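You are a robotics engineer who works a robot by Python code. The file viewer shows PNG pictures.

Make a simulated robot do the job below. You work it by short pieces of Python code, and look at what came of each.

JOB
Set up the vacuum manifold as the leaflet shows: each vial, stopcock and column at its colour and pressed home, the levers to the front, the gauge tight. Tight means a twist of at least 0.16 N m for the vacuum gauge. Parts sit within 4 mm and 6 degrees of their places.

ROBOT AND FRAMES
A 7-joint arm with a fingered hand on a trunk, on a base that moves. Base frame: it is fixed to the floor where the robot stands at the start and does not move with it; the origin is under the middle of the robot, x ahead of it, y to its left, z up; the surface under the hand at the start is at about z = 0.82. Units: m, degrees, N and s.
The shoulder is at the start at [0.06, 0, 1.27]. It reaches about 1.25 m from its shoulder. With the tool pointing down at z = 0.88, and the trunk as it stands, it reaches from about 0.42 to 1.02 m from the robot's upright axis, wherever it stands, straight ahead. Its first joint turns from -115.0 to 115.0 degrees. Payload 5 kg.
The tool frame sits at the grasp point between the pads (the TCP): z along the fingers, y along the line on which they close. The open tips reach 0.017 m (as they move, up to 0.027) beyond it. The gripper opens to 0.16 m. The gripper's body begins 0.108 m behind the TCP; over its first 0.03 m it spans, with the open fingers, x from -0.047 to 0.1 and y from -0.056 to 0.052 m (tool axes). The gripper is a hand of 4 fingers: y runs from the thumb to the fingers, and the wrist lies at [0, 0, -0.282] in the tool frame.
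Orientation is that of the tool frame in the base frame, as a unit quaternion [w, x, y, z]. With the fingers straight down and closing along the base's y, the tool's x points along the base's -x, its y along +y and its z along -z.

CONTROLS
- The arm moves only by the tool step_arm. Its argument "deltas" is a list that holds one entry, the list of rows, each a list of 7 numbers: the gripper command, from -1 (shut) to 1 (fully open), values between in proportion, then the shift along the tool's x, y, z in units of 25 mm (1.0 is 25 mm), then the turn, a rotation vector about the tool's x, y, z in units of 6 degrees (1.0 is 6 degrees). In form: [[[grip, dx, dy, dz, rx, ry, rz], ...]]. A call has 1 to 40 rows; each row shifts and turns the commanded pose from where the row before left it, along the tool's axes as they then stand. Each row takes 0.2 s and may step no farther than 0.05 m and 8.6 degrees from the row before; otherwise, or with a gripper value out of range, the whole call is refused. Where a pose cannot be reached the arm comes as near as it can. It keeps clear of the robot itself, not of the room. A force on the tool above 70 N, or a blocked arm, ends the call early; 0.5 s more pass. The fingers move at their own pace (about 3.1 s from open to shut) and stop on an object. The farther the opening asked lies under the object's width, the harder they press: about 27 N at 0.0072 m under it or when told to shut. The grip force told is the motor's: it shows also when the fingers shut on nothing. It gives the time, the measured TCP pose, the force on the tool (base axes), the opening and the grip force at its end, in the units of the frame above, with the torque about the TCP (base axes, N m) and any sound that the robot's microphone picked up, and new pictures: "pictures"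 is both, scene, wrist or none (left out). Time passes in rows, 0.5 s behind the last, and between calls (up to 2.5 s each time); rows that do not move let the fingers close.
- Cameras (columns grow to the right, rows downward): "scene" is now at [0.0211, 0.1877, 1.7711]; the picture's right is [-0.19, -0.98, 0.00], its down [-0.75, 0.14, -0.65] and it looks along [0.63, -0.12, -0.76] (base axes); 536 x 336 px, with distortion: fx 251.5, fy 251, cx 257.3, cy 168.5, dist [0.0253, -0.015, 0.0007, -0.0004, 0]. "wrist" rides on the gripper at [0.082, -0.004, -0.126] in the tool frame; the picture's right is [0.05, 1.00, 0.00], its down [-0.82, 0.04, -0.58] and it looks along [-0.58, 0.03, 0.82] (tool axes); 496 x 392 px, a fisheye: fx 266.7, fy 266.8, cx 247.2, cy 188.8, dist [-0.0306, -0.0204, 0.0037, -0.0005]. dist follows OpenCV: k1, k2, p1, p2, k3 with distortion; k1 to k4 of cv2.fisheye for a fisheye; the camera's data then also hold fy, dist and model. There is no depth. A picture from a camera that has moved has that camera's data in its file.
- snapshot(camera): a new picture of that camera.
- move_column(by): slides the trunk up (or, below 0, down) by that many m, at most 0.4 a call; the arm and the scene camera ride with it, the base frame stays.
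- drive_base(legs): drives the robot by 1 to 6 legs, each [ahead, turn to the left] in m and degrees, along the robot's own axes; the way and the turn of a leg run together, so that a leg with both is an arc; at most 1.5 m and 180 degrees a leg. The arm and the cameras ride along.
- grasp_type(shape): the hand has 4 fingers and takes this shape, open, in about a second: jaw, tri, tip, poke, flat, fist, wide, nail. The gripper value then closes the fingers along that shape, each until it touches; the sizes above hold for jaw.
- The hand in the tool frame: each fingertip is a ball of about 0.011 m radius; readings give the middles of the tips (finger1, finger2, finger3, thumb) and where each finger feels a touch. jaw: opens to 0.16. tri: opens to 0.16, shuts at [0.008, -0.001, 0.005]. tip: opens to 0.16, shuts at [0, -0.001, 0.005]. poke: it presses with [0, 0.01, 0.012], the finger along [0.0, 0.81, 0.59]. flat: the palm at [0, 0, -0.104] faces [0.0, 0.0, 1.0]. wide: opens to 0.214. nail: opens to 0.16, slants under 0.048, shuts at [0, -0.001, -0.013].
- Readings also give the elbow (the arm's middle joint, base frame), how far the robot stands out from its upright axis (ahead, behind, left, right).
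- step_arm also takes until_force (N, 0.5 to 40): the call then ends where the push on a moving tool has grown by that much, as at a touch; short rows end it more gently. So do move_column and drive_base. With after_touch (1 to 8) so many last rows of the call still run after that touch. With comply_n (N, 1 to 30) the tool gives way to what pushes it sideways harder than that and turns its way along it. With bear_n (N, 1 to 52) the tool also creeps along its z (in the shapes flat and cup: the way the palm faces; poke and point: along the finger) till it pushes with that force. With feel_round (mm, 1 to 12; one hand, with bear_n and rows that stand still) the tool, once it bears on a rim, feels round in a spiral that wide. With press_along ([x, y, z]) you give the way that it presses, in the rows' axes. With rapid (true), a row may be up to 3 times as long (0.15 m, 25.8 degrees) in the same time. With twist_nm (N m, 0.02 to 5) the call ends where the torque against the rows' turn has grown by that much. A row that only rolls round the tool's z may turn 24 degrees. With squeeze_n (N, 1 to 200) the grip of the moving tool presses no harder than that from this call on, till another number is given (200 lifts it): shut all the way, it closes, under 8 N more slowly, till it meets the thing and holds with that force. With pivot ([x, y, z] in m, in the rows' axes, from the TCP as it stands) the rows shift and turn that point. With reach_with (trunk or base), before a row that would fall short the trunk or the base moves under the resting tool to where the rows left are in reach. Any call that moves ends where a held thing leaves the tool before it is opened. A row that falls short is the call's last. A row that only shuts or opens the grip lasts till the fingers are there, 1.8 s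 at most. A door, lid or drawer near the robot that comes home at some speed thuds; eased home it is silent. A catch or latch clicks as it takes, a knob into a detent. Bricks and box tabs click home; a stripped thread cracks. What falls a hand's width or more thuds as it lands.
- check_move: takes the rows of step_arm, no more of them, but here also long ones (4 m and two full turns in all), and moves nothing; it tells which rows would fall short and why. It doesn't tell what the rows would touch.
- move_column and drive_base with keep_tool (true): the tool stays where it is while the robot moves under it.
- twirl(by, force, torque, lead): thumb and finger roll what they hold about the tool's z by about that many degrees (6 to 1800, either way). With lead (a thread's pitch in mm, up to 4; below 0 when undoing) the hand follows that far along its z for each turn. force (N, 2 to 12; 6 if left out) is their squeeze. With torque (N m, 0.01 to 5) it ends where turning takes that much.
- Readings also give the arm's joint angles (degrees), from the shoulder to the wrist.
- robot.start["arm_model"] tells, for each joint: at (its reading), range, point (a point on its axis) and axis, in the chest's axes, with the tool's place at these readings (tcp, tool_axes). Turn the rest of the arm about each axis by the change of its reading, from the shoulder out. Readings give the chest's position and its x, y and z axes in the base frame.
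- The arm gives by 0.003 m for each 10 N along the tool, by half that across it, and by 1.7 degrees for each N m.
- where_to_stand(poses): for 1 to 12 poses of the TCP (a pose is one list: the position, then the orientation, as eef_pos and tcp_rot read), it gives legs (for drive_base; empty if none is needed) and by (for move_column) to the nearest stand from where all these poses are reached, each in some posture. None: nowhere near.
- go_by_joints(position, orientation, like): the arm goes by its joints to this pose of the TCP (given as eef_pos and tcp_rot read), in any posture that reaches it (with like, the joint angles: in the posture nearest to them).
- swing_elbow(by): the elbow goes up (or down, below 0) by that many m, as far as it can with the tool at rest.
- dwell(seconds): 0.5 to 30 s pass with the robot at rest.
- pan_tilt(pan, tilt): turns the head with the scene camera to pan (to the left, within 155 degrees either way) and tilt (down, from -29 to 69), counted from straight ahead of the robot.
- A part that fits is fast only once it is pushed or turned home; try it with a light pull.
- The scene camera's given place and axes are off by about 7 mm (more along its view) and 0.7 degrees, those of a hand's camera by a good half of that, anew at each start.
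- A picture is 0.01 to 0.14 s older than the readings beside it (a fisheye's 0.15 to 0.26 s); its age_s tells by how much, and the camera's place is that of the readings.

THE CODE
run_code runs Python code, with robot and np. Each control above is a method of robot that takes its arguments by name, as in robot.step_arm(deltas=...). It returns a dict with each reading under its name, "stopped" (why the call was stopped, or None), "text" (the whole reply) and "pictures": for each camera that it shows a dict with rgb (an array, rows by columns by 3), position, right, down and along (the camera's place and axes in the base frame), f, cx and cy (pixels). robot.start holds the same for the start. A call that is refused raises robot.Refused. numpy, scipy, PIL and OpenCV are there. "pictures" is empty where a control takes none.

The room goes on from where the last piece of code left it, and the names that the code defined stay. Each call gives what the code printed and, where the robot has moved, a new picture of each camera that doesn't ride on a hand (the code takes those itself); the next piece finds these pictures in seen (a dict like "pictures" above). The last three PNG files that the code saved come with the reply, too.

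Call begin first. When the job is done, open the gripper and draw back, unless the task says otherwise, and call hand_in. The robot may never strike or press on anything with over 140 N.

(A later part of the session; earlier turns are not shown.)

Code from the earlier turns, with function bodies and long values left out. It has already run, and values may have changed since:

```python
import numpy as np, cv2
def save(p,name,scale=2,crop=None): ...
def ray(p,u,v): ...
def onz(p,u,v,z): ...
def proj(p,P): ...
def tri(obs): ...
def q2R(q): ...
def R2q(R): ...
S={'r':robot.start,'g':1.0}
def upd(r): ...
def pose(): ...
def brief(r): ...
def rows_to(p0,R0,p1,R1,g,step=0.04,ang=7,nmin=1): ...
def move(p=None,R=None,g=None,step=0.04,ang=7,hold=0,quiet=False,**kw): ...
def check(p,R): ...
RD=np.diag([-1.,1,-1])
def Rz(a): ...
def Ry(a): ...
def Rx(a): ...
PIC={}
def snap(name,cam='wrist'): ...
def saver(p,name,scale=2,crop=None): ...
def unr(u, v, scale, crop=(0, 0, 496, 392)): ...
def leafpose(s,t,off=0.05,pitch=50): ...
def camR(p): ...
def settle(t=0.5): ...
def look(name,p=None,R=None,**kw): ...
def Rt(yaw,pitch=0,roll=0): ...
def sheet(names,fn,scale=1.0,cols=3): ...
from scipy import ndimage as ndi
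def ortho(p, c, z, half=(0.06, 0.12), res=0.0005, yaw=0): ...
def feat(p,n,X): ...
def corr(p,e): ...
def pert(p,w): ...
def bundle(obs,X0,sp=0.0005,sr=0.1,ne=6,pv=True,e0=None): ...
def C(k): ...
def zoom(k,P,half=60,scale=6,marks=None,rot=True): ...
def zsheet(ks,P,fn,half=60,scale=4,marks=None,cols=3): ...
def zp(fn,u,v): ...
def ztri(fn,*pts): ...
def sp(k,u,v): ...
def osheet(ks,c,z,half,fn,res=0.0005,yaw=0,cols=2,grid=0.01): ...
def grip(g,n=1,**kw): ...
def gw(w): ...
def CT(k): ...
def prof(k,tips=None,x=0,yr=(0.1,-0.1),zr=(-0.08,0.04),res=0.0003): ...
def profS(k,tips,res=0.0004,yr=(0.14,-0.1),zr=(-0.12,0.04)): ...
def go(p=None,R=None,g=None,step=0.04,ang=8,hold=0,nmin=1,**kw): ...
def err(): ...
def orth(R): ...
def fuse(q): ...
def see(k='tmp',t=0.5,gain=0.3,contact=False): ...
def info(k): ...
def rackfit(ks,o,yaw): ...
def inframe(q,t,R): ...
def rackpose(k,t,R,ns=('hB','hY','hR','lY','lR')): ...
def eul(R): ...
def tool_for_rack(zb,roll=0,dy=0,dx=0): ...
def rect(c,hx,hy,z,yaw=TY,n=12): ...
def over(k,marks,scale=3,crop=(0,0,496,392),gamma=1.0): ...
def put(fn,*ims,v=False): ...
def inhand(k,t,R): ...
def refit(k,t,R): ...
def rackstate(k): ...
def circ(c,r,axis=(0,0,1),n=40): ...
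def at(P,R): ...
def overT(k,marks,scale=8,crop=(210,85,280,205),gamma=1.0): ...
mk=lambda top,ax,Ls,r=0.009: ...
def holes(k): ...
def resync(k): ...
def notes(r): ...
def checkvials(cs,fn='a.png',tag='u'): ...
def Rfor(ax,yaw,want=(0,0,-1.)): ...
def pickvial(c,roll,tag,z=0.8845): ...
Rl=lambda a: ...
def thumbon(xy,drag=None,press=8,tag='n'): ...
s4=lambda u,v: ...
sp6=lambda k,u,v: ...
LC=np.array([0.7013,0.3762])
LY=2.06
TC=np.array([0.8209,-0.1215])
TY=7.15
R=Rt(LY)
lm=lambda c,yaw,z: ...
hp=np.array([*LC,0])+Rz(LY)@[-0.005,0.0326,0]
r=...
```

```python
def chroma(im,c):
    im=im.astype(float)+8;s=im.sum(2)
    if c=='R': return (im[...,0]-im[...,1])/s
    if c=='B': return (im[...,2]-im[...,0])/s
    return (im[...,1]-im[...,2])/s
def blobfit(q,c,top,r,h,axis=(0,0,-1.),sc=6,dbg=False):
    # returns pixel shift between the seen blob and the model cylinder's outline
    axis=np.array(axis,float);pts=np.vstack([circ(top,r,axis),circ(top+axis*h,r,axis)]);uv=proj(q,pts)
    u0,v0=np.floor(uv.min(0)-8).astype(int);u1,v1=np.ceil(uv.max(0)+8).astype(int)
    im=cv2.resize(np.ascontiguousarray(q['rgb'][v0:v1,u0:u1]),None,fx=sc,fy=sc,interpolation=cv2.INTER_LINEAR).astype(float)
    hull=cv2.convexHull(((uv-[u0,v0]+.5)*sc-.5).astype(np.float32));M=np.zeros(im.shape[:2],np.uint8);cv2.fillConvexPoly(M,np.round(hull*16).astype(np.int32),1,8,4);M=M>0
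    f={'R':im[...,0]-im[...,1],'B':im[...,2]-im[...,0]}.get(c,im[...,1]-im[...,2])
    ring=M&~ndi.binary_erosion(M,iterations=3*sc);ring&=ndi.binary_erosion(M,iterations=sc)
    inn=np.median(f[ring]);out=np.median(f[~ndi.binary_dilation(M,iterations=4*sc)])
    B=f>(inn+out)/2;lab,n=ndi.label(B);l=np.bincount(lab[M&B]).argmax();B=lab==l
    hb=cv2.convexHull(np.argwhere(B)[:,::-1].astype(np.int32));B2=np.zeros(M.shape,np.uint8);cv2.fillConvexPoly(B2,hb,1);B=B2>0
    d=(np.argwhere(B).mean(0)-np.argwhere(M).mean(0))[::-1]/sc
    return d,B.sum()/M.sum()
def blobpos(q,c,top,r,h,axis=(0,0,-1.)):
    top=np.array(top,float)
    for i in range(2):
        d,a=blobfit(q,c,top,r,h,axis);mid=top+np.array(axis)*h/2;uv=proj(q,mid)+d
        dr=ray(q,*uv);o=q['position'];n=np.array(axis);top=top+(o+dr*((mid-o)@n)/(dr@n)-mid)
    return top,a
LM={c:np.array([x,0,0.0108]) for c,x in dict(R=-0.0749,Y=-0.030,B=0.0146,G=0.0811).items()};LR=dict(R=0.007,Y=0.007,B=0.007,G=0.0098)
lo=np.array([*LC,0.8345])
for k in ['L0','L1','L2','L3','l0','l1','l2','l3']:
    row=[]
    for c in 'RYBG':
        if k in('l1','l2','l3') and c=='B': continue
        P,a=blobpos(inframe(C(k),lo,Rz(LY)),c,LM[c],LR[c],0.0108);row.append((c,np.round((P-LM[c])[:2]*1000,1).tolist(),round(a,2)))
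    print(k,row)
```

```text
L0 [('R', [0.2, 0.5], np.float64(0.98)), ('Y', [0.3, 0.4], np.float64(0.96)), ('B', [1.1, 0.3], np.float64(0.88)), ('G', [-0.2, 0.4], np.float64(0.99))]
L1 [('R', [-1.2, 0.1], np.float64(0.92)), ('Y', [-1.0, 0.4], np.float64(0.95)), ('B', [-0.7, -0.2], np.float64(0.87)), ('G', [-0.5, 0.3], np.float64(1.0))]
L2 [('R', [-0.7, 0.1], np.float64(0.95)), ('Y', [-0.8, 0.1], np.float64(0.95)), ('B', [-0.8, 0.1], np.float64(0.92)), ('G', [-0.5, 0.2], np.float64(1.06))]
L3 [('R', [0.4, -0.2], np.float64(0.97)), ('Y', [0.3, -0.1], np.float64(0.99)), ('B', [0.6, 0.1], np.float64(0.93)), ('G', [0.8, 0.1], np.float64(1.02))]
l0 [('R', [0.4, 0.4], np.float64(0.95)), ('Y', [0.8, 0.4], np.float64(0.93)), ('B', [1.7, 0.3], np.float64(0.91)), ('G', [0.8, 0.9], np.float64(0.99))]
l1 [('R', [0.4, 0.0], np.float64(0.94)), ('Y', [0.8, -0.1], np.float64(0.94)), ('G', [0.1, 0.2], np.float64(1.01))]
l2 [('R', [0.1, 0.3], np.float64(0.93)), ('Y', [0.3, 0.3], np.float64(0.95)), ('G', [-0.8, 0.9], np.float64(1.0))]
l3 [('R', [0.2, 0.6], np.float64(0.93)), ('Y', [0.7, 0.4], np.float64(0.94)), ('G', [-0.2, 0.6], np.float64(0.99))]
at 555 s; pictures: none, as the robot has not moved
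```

```python
T=PIC['l3']['T'];lrel_t=T[1].T@(lo+Rz(LY)@[0.0002,0.0004,0]-T[0]);lrel_R=T[1].T@Rz(LY)
def lidinhand(k):
    row=[]
    for c in 'RYG':
        P,a=blobpos(inframe(CT(k),lrel_t,lrel_R),c,LM[c],LR[c],0.0108);row.append((c,np.round((P-LM[c])[:2]*1000,1).tolist(),round(float(a),2)))
    print(k,row)
lidinhand('l3');lidinhand('l4')
def tool_for_lid(z,dx=0,dy=0,dyaw=0,roll=0,pitch=0):
    Rl_=Rz(TY+dyaw)@Ry(pitch)@Rx(roll)@Rz(-90);c=np.array([*TC,z])+Rz(TY)@[dx,dy,0];R=Rl_@lrel_R.T;return c-R@lrel_t,R
go(S['cmd'][0]+[-0.01,0,0.15],step=0.02)
P,R=tool_for_lid(1.0);print(P,eul(R@RD.T))
go([0.70,0.15,1.02],Rt(-60),step=0.02,ang=5);go(P,R,step=0.02,ang=5);see('l5',0.8);info('l5');lidinhand('l5')
P,R=tool_for_lid(0.948);go(P,R,step=0.01,until_force=3);see('l6',0.8);info('l6');lidinhand('l6');print(PIC['l6']['r']['joint angles'])
put('a.png',*[over(k,[rect(TC,0.038,0.114,0.9235,TY),rect(TC,0.0442,0.1205,0.824,TY)],2,(80,0,440,300)) for k in ['l5','l6']])
```

```text
l3 [('R', [0.0, 0.2], 0.93), ('Y', [0.4, 0.1], 0.97), ('G', [-0.4, 0.2], 0.99)]
l4 [('R', [0.0, 0.1], 0.93), ('Y', [0.3, -0.0], 0.97), ('G', [-0.5, -0.1], 0.99)]
[ 0.8534 -0.1128  1.0183] [-82.927    0.0758  -0.115 ]
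l5 T [ 0.8533 -0.1133  1.0166] d [-0.2 -0.8 -2.8] [ 0.32 -0.28  0.18] F [0.12, 0.02, -1.7] M [-0.01, -0.1, -0.02] op 0.0098 ff 27.2 tips [0.0001, 0.0132, 0.0067] [0.0002, -0.016, 0.0033] {'touch': [[0.0306, 0.0065, 0.0058], [0.0003, 0.0049, 0.0064], [-0.03, 0.0049, 0.0052], [-0.0007, -0.0061, 0.0027]]}
l5 [('R', [-0.3, 1.2], 0.97), ('Y', [-0.3, 0.6], 0.98), ('G', [-17.1, -1.9], 1.64)]
l6 T [ 0.8527 -0.1131  0.9648] d [-1.2 -0.6 -2.3] [0.45 0.01 0.15] F [0.04, -0.3, -2.3] M [0.04, -0.08, 0.0] op 0.0098 ff 27.3 tips [0.0001, 0.0132, 0.0067] [0.0002, -0.016, 0.0033] {'touch': [[0.0294, 0.0062, 0.0065], [-0.0006, 0.0052, 0.0064], [-0.0302, 0.0044, 0.0058], [0.0002, -0.0055, 0.0037]]}
l6 [('R', [-0.3, 1.2], 0.97), ('Y', [-0.2, 0.5], 0.97), ('G', [-17.3, -2.2], 1.73)]
[15.5, 55.2, 12.0, 77.7, -12.5, 48.6, -7.5]
at 568 s; pictures: scene, a.png
```

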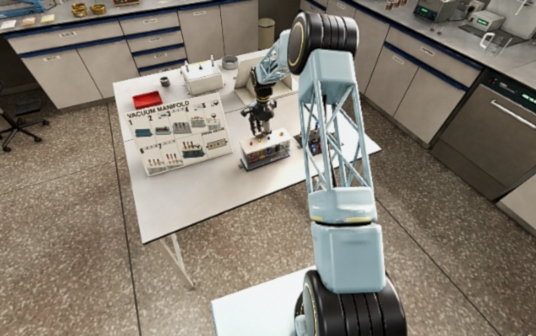

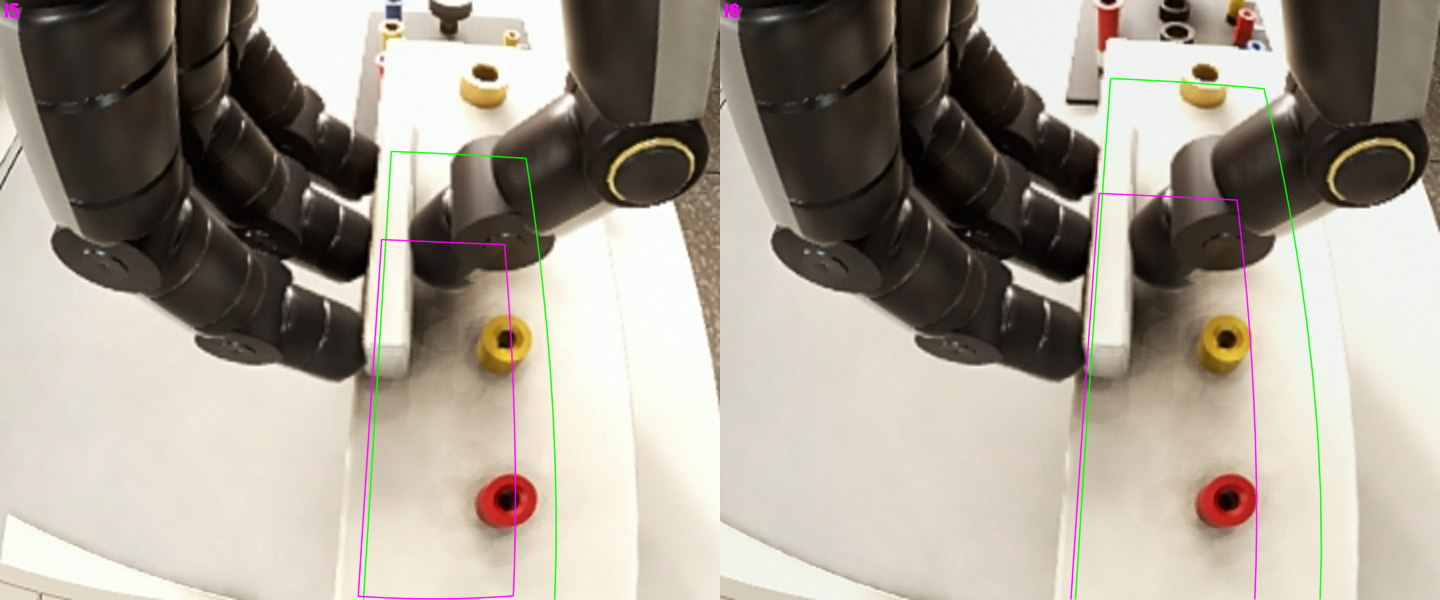

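```python
ims=[]
for k in ['l4','l6']:
    q=inframe(CT(k),lrel_t,lrel_R)
    im,_=ortho(q,(0,0),0.0,(0.05,0.13),0.0002,90);im=im.copy();h,w=im.shape[:2]
    cv2.rectangle(im,(int(w/2-580),int(h/2-205)),(int(w/2+580),int(h/2+205)),(0,255,0),1);ims.append(im)
    im,_=ortho(q,(0,0),0.0108,(0.015,0.13),0.0002,90);im=im.copy();h,w=im.shape[:2]
    for c in 'RYG': cv2.circle(im,(int(w/2+LM[c][0]/0.0002),h//2),int(LR[c]/0.0002),(0,255,0),1)
    ims.append(im)
put('a.png',*ims,v=True)
```

```text
at 568 s; pictures: a.png
```

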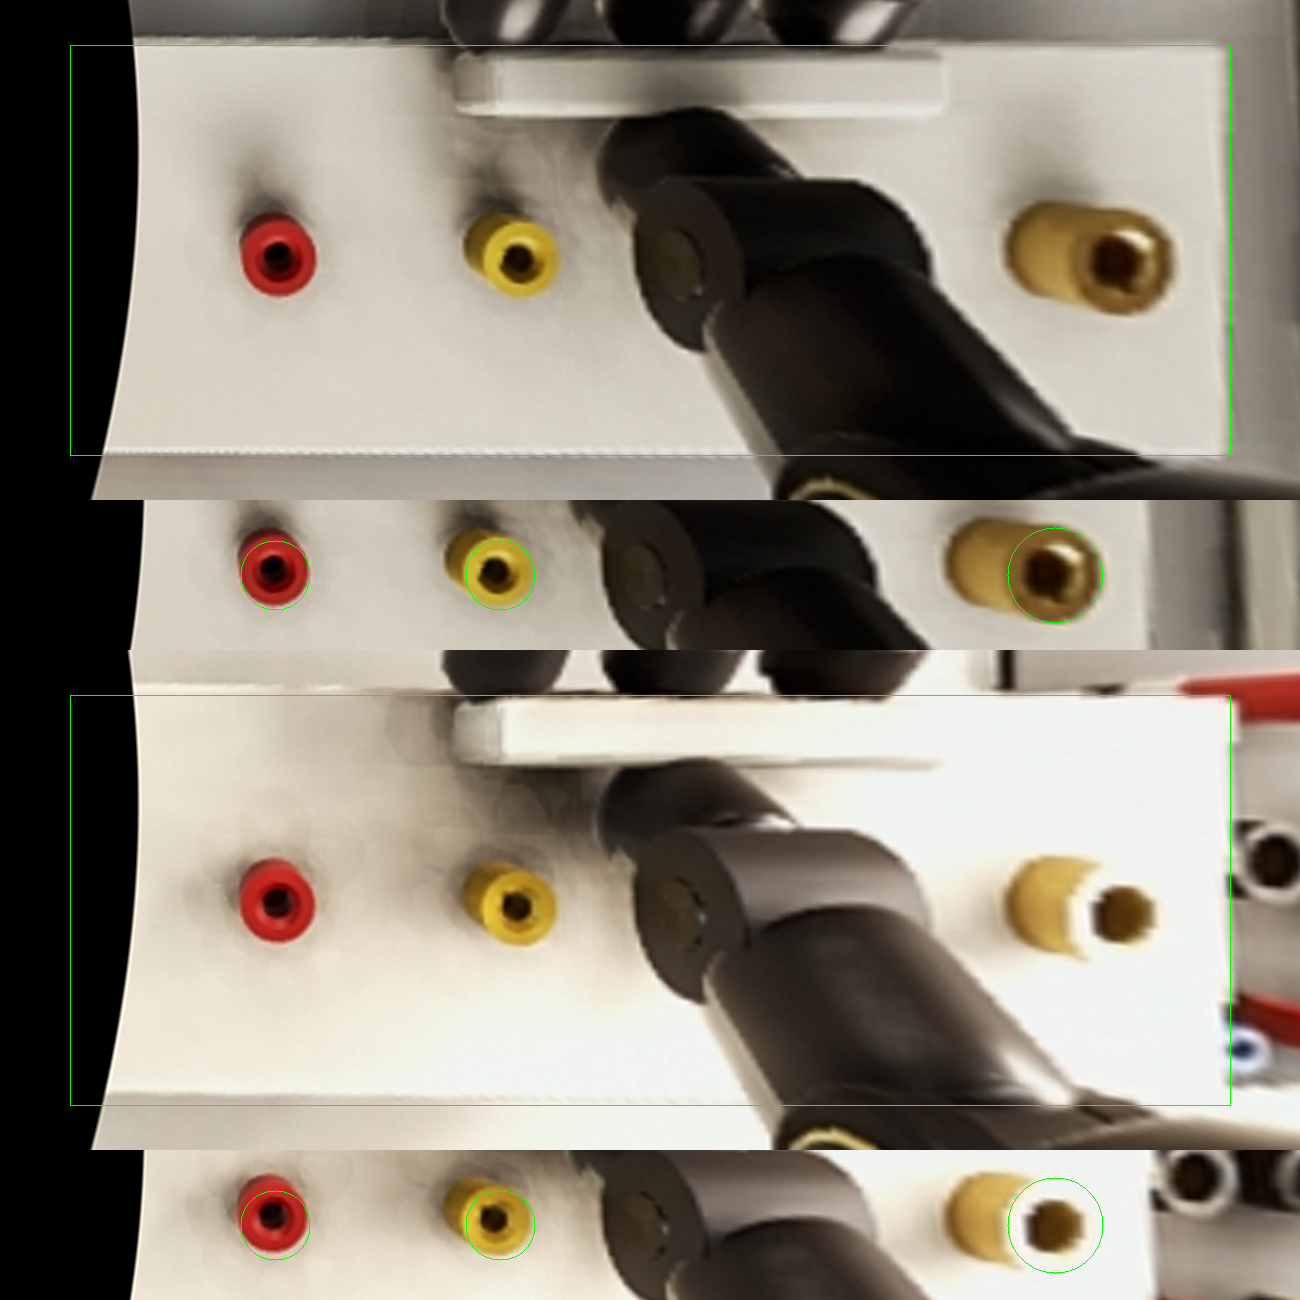

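```python
lrel_t=lrel_t+lrel_R@[0,0.0006,0];lrel_R=lrel_R@Rz(-0.75)
def lidstate(k):
    T=PIC[k]['T'];c=T[0]+T[1]@lrel_t;print(k,'lid',np.round(Rz(-TY)@(c-[*TC,0])*1000,1),np.round(eul(Rz(-TY)@T[1]@lrel_R@Rz(90)),2))
P,R=tool_for_lid(0.943);go(P,R,step=0.003,until_force=3);see('l7',gain=0.5);info('l7');lidstate('l7')
go(P,R);see('l7',gain=0.4);info('l7');lidstate('l7')
P,R=tool_for_lid(0.928);r=go(P,R,step=0.0007,until_force=3.5);see('l8',contact=True);info('l8');lidstate('l8');notes(r);lidinhand('l8')
```

```text
l7 T [ 0.8523 -0.1129  0.9603] d [-0.5 -0.6 -1.3] [ 0.07 -0.01 -0.09] F [0.23, 0.32, -2.19] M [0.03, -0.04, 0.0] op 0.0098 ff 27.2 tips [0.0001, 0.0132, 0.0067] [0.0002, -0.016, 0.0033] {'touch': [[0.0299, 0.0059, 0.0059], [-0.0004, 0.0055, 0.0062], [-0.0309, 0.0043, 0.0065], [0.0003, -0.0064, 0.0033]]}
l7 lid [ -0.4  -0.4 942. ] [-0.09 -0.01  0.06]
l7 T [ 0.8524 -0.1129  0.9604] d [-0.5 -0.6 -1.3] [ 0.06 -0.01 -0.09] F [-0.05, -0.36, -1.81] M [0.05, -0.06, 0.03] op 0.0098 ff 27.0 tips [0.0001, 0.0132, 0.0067] [0.0002, -0.016, 0.0033] {'touch': [[0.0305, 0.0058, 0.0059], [-0.0001, 0.0062, 0.0056], [-0.0301, 0.0052, 0.0063], [0.0006, -0.006, 0.0029]]}
l7 lid [ -0.4  -0.3 942.1] [-0.09 -0.01  0.06]
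STOPPED: stopped in row 16: the force on the tool changed by as much as was asked; the commanded pose now lies on the row's line, as far along as the tool got
l8 T [ 0.8522 -0.1129  0.952 ] d [-1.1  0.1  0.9] [-0.    0.13  0.  ] F [0.0, 0.1, -1.05] M [0.04, -0.04, -0.01] op 0.0094 ff 26.8 tips [0.0001, 0.0132, 0.0067] [0.0002, -0.016, 0.0033] {'touch': [[0.0302, 0.0056, 0.0048], [0.0, 0.0062, 0.0064], [-0.0307, 0.0042, 0.0056], [0.0002, -0.0058, 0.0029]]}
l8 lid [ -0.6  -0.3 933.8] [-0.12  0.09  0.02]
  | ['touch: [[0.0297, 0.0061, 0.0044], [-0.0003, 0.0052, 0.0062], [-0.0295, 0.0053, 0.006], [-0.0004, -0.0059, 0.0027]]', "stopped in row 16: the force on the tool changed by as much as was asked; the commanded pose now lies on the row's line, as far along as the tool got"] [0.8533, -0.113, 0.9511] [-0.3, 0.3, -0.8]
l8 [('R', [-0.3, -0.6], 0.97), ('Y', [-0.0, -0.6], 0.97), ('G', [-16.7, -1.9], 1.63)]
at 574 s; pictures: scene
```

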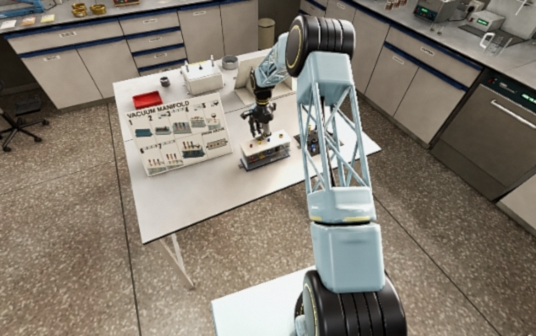

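```python
g=S['g']
r=upd(robot.step_arm(deltas=[[[g,0,0,0,0,0,0]]*8],bear_n=7,press_along=[0,0,1]));notes(r);S['cmd']=pose();see('l9',contact=True);info('l9');lidstate('l9');lidinhand('l9')
r=upd(robot.step_arm(deltas=[[[g,0,0,0,0,0,0]]*5],bear_n=1,press_along=[0,0,1]));notes(r);S['cmd']=pose()
r=grip(gw(0.019),3);notes(r);see('l10',contact=True);info('l10');resync('l10')
go(S['cmd'][0]+[0,0,0.05],step=0.005,until_force=4)
go([0.78,-0.12,1.04],Rt(7),g=gw(0.14))
R=Rt(7,-52);go([0.72,-0.13,1.0],R);r=go([0.735,-0.13,0.925],R,step=0.01,until_force=4);see('l11');info('l11')
put('a.png',over('l11',[],4,(70,100,430,280)))
```

```text
| ['touch: [[0.0307, 0.0058, 0.0051], [-0.0005, 0.0056, 0.0046], [-0.031, 0.0046, 0.0055], [0.0001, -0.0062, 0.0031]]'] [0.8536, -0.113, 0.9508] [-1.29, 0.21, 4.59]
l9 T [ 0.8525 -0.113   0.9516] d [-1.1  0.   0.8] [-0.03  0.06 -0.01] F [-1.48, 0.24, 6.25] M [-0.02, -0.07, 0.03] op 0.0095 ff 26.8 tips [0.0004, 0.0125, 0.0044] [0.0002, -0.016, 0.0033] {'touch': [[0.03, 0.0063, 0.0048], [0.0002, 0.005, 0.0046], [-0.0298, 0.0056, 0.006], [-0.0001, -0.0056, 0.0031]]}
l9 lid [ -0.3  -0.4 933.4] [-0.13  0.02 -0.01]
l9 [('R', [-0.2, -0.8], 0.97), ('Y', [0.0, -0.8], 0.98), ('G', [-12.2, -1.5], 1.79)]
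  | ['touch: [[0.0295, 0.006, 0.0047], [0.0005, 0.0058, 0.0049], [-0.0304, 0.0055, 0.0057], [0.0001, -0.0063, 0.0026]]'] [0.8533, -0.1129, 0.9512] [-0.34, -0.08, 0.61]
  | [] [0.8534, -0.1129, 0.951] [-0.07, 0.06, 0.22]
l10 T [ 0.8522 -0.1129  0.9518] d [-1.1  0.   0.6] [-0.03  0.19  0.  ] F [-0.29, -0.09, 0.37] M [-0.04, 0.01, -0.01] op 0.0207 ff 0.0 tips [0.0004, 0.0198, 0.0064] [-0.0002, -0.0225, 0.0038] {}
l11 T [ 0.7352 -0.13    0.9252] d [0.2 0.  0.3] [-0.06  0.27  0.22] F [-0.05, 0.42, -0.26] M [0.01, -0.01, -0.02] op 0.1401 ff 0.1 tips [-0.0001, 0.081, 0.006] [0.0, -0.0831, 0.0055] {}
at 591 s; pictures: scene, a.png
```

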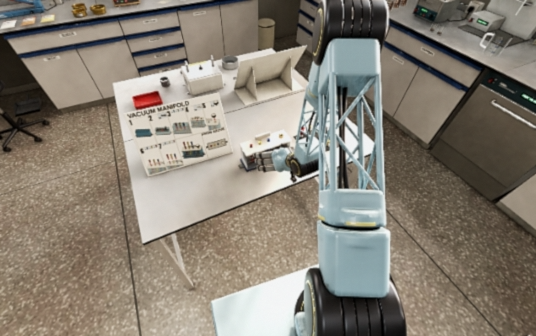

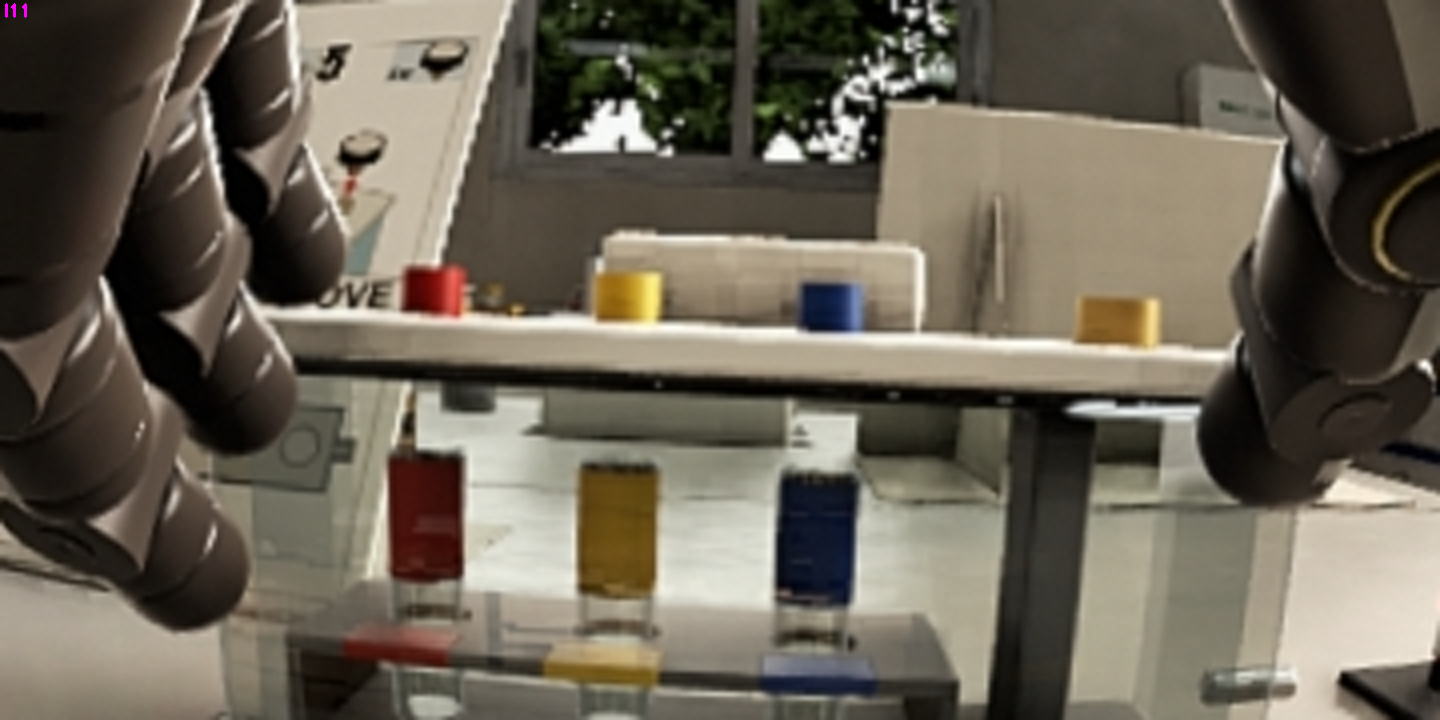

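```python
def vortho(k,c,u,half,zr,res=0.0002,gamma=1):
    u=np.array(u,float);s_=np.arange(-half,half,res);z=np.arange(zr[1],zr[0],-res);Z,S_=np.meshgrid(z,s_,indexing='ij')
    P=np.stack([c[0]+S_*u[0],c[1]+S_*u[1],Z],-1);uv=proj(C(k),P).astype(np.float32)
    im=cv2.remap(np.ascontiguousarray(PIC[k]['rgb']),uv[...,0],uv[...,1],cv2.INTER_CUBIC);im=(255*(im/255.)**gamma).astype(np.uint8)
    for zz in np.arange(np.ceil(zr[0]*200)/200,zr[1],0.005):
        y=int(round((zr[1]-zz)/res));cv2.line(im,(0,y),(12,y),(255,0,255),1);cv2.line(im,(im.shape[1]-12,y),(im.shape[1],y),(255,0,255),1)
        if round(zz*1000)%10==0: cv2.putText(im,'%d'%round(zz*1000),(14,y+4),0,0.4,(255,0,255),1)
    for ss in np.arange(-0.2,0.2,0.01):
        x=int(round((ss+half)/res));cv2.line(im,(x,0),(x,16 if abs(ss)<1e-6 else 7),(255,0,255),1)
    return im
EY=Rz(TY)[:,1];EX=Rz(TY)[:,0];TC3=np.array([*TC,0])
r=go([0.745,-0.21,0.918],R,step=0.02,until_force=4);see('l12');info('l12')
r=go([0.73,-0.04,0.918],R,step=0.02,until_force=4);see('l13');info('l13')
put('a.png',*[vortho(k,TC3-0.039*EX,-EY,0.135,(0.895,0.96),gamma=0.7) for k in ['l11','l12','l13']],v=True)
```

```text
l12 T [ 0.7452 -0.2101  0.9184] d [ 0.4 -0.2  0.7] [-0.05  0.08  0.19] F [-0.06, 0.22, 0.1] M [0.02, 0.01, -0.03] op 0.1401 ff 0.0 tips [-0.0001, 0.081, 0.006] [0.0, -0.0831, 0.0055] {}
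l13 T [ 0.7302 -0.0395  0.9185] d [0.4 0.8 0.8] [-0.11  0.27  0.24] F [0.13, 0.39, -0.05] M [-0.06, 0.0, -0.05] op 0.1401 ff 0.1 tips [-0.0001, 0.081, 0.006] [0.0, -0.0831, 0.0055] {}
at 603 s; pictures: scene, a.png
```

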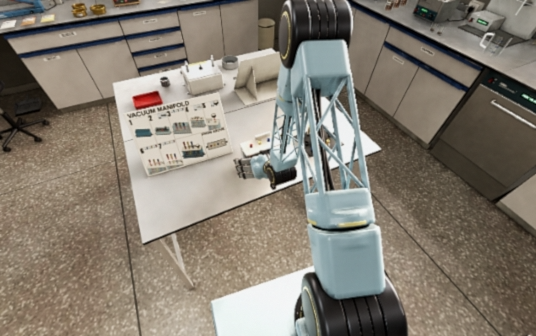

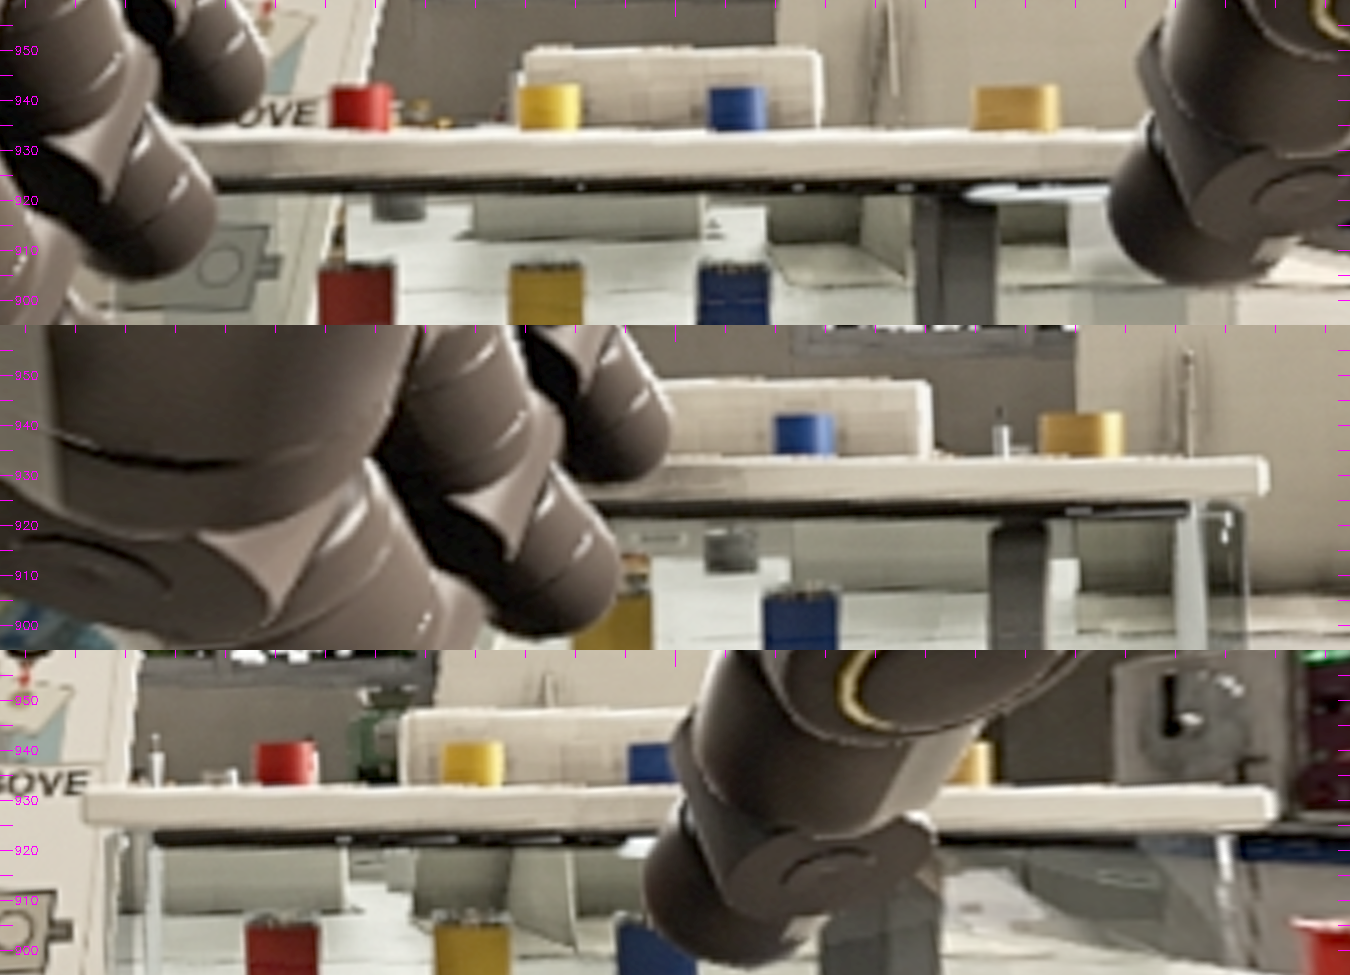

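```python
r=go([0.745,-0.05,0.918],R,step=0.02,until_force=4)
r=go([0.748,-0.02,0.918],R,step=0.02,until_force=4);see('l14');info('l14')
r=go([0.74,-0.13,0.918],R,step=0.02,until_force=4)
r=go([0.762,-0.24,0.918],R,step=0.02,until_force=4);see('l15');info('l15')
put('a.png',vortho('l14',TC3-0.039*EX+0.105*EY,-EY,0.03,(0.905,0.945),0.00005,0.8),vortho('l15',TC3-0.039*EX-0.105*EY,-EY,0.03,(0.905,0.945),0.00005,0.8),v=True)
```

```text
l14 T [ 0.7485 -0.0192  0.9186] d [0.8 1.3 1. ] [-0.16  0.14  0.15] F [-0.23, 0.16, -0.12] M [-0.03, 0.06, 0.02] op 0.1401 ff 0.1 tips [-0.0001, 0.081, 0.006] [0.0, -0.0831, 0.0055] {}
l15 T [ 0.7615 -0.2398  0.9178] d [-0.7  0.3 -0.4] [ 0.48 -0.1  -0.17] F [-1.11, 0.34, 0.49] M [0.01, -0.04, 0.06] op 0.1402 ff 0.1 tips [-0.0001, 0.081, 0.006] [0.0, -0.0831, 0.0055] {'touch': [None, None, [-0.0313, 0.0871, 0.0162], None]}
at 617 s; pictures: scene, a.png
```

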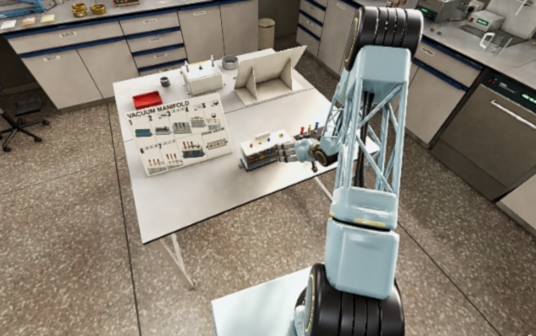

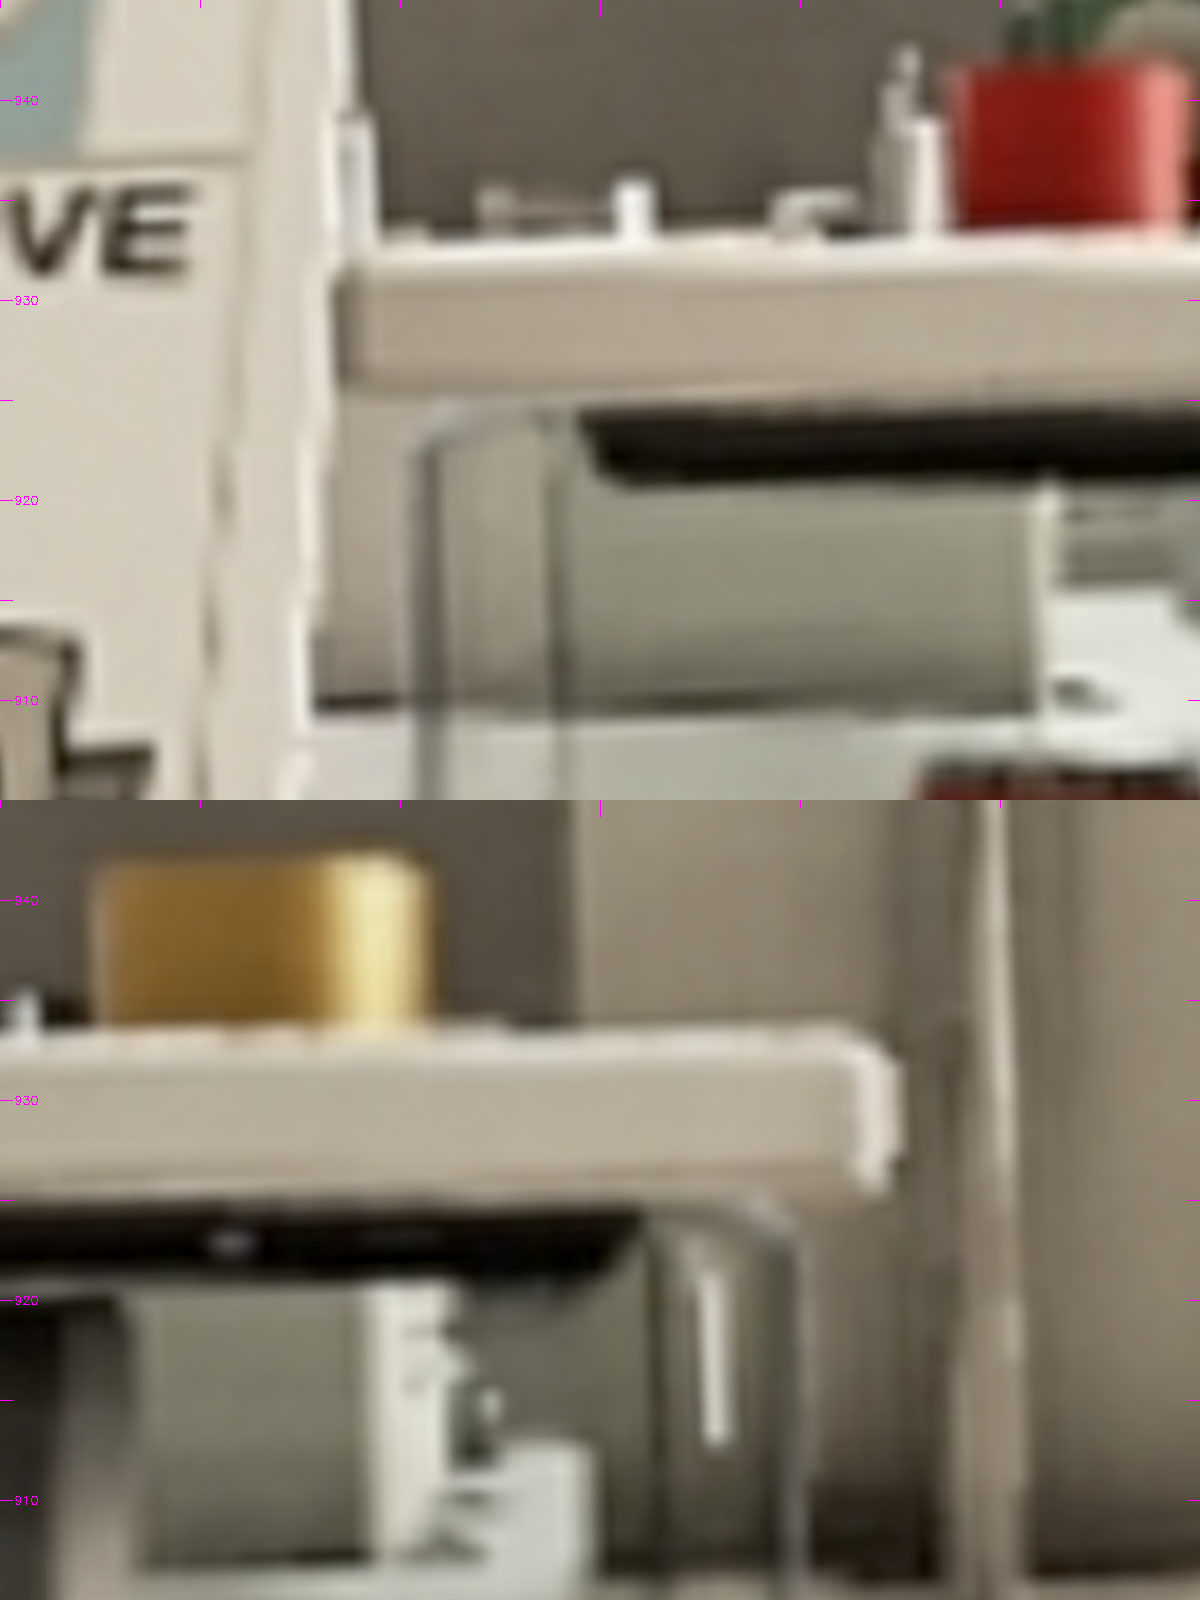

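```python
go([0.735,-0.24,0.92],R,step=0.005);go([0.72,-0.20,1.02],R,step=0.02);go([0.80,-0.14,1.06],Rt(7))
r=upd(robot.grasp_type(shape='tip'));S['g']=gw(0.12)
vs=[('P0',[0.86,-0.12,1.03],Rt(7,0)),('P1',[0.84,-0.17,1.02],Rt(7,-10)),('P2',[0.82,-0.13,1.03],Rt(-83,0)),('P3',[0.80,-0.12,1.03],Rt(-173,0)),('P4',[0.82,-0.12,1.03],Rt(-263,0))]
for k,P,R in vs:
    go(P,R);see(k,0.8)
sheet([v[0] for v in vs],'a.png',1.05,3)
lo=np.array([*TC,0.933]);LRot=Rz(TY-90)
ob2=[];X2={}
for k,_,_ in vs:
    row=[]
    for c in 'RYBG':
        try: P,a=blobpos(C(k),c,lo+LRot@LM[c],LR[c],0.0108)
        except Exception as ex_: continue
        row.append((c,np.round((LRot.T@(P-lo)-LM[c])[:2]*1000,1).tolist(),round(float(a),2)))
    print(k,row)
```

```text
P0 [('R', [0.0, 0.6], 0.97), ('Y', [0.2, 0.9], 0.99), ('B', [0.6, 1.2], 0.92), ('G', [1.8, 1.4], 0.96)]
P1 [('R', [-0.5, 1.5], 0.96), ('Y', [-0.1, 1.8], 0.96), ('B', [0.4, 2.0], 0.94), ('G', [1.4, 1.7], 1.0)]
P2 [('R', [1.4, 0.3], 0.99), ('Y', [2.0, 0.5], 0.95), ('B', [3.4, 0.5], 0.88), ('G', [-7.9, -1.0], 1.78)]
P3 [('R', [0.8, -0.4], 0.98), ('Y', [1.0, -0.5], 0.97), ('B', [1.9, -0.7], 0.89), ('G', [2.6, 0.5], 0.99)]
P4 [('R', [-0.2, 1.1], 0.99), ('Y', [-0.0, 1.0], 1.01), ('B', [0.1, 1.0], 0.96), ('G', [0.9, 1.2], 1.04)]
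at 638 s; pictures: scene, a.png
```

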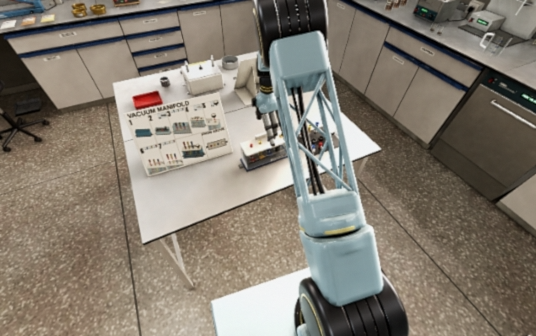

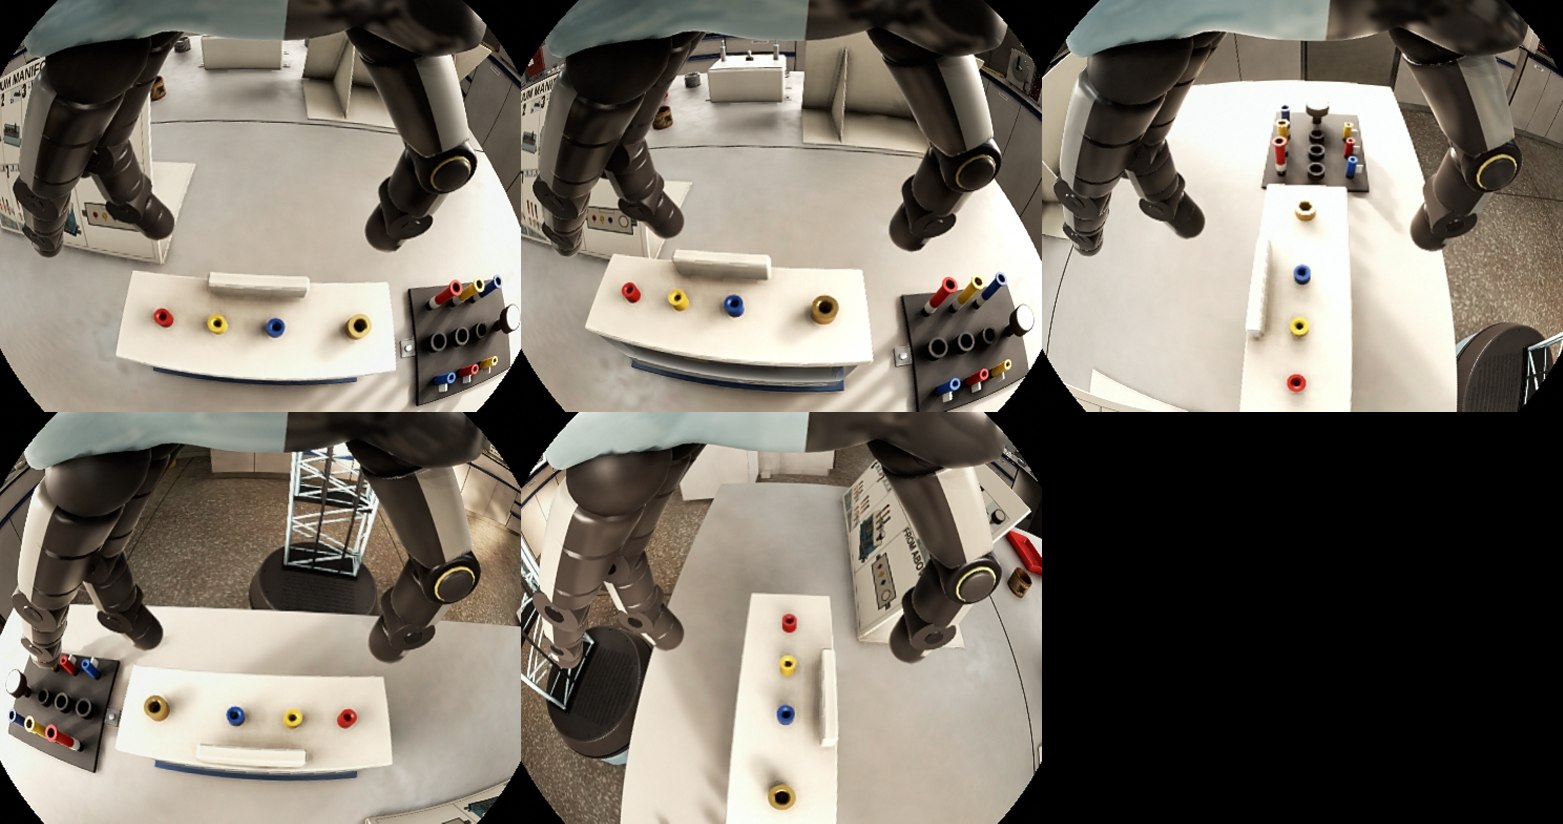

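```python
def triblob(ks,c,top,r,h,skip=()):
    top=np.array(top,float)
    for it in range(2):
        ob=[]
        for k in ks:
            try: d,a=blobfit(C(k),c,top,r,h)
            except Exception: continue
            if 0.8<a<1.2: ob.append((C(k),*(proj(C(k),top-[0,0,h/2])+d)))
        P,er=tri(ob);top=P+[0,0,h/2]
    return top,np.array(er)
PT={}
for c in 'RYBG':
    PT[c],er=triblob([v[0] for v in vs],c,lo+LRot@LM[c]+[0,0,0.001],LR[c],0.0108);print(c,PT[c],LRot.T@(PT[c]-lo),er.tolist())
go([0.83,-0.35,1.05],Rt(-130));go([0.80,-0.47,1.02],Rt(-10))
R=Rt(-10,-50);print(check([0.77,-0.50,0.89],R))
```

```text
R [ 0.8122 -0.0484  0.9461] [-0.0736  0.0004  0.0131] [[-0.5, 0.3], [-0.1, -0.0], [0.2, -0.1], [-0.3, -0.2], [0.7, 0.2]]
Y [ 0.8178 -0.0928  0.9466] [-0.0288  0.0005  0.0136] [[-0.7, 0.2], [-0.1, 0.1], [0.1, -0.3], [-0.2, -0.2], [0.5, 0.3]]
B [ 0.8233 -0.1371  0.9476] [0.0158 0.0005 0.0146] [[-1.0, 0.1], [-0.1, 0.5], [0.1, -0.6], [-0.3, -0.1], [0.6, 0.2]]
G [ 0.8321 -0.203   0.9457] [0.0823 0.001  0.0127] [[-0.1, 0.1], [-0.1, 0.3], [-0.6, -0.0], [0.3, -0.4]]
every row is in reach
fingertips at the last pose, as now bent (base frame): [[0.761, -0.373, 0.876], [0.786, -0.432, 0.886], [0.8, -0.382, 0.921], [0.76, -0.573, 0.887]]
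at 647 s; pictures: scene
```

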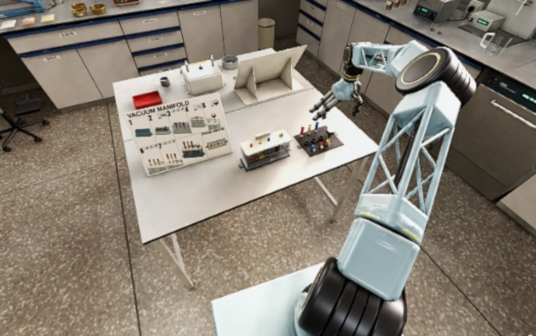

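```python
R=Rt(7,-50)
go([0.72,-0.47,0.98],R);r=go([0.745,-0.49,0.89],R,step=0.01,until_force=3);see('G0');info('G0');print(PIC['G0']['r']['elbow'])
r=go([0.735,-0.41,0.89],R,step=0.01,until_force=3);see('G1');info('G1')
go([0.72,-0.45,0.98],R)
put('a.png',over('G0',[],6,(130,90,350,230),0.7))
put('b.png',over('G1',[],6,(130,90,350,230),0.7))
```

```text
G0 T [ 0.7435 -0.4896  0.8905] d [-2.5  0.6  0.9] [-0.08 -0.09 -0.17] F [-0.4, -0.15, 0.03] M [0.02, 0.02, -0.01] op 0.1188 ff 0.0 tips [0.0003, 0.07, 0.0056] [-0.0007, -0.0728, 0.0041] {}
[0.1404, -0.4916, 1.3224]
G1 T [ 0.7349 -0.4101  0.8904] d [-0.2 -0.2  0.7] [-0.11 -0.06  0.05] F [-0.6, 0.11, 0.06] M [0.0, -0.01, 0.01] op 0.1188 ff 0.1 tips [0.0003, 0.07, 0.0056] [-0.0007, -0.0728, 0.0041] {}
at 659 s; pictures: scene, a.png, b.png
```

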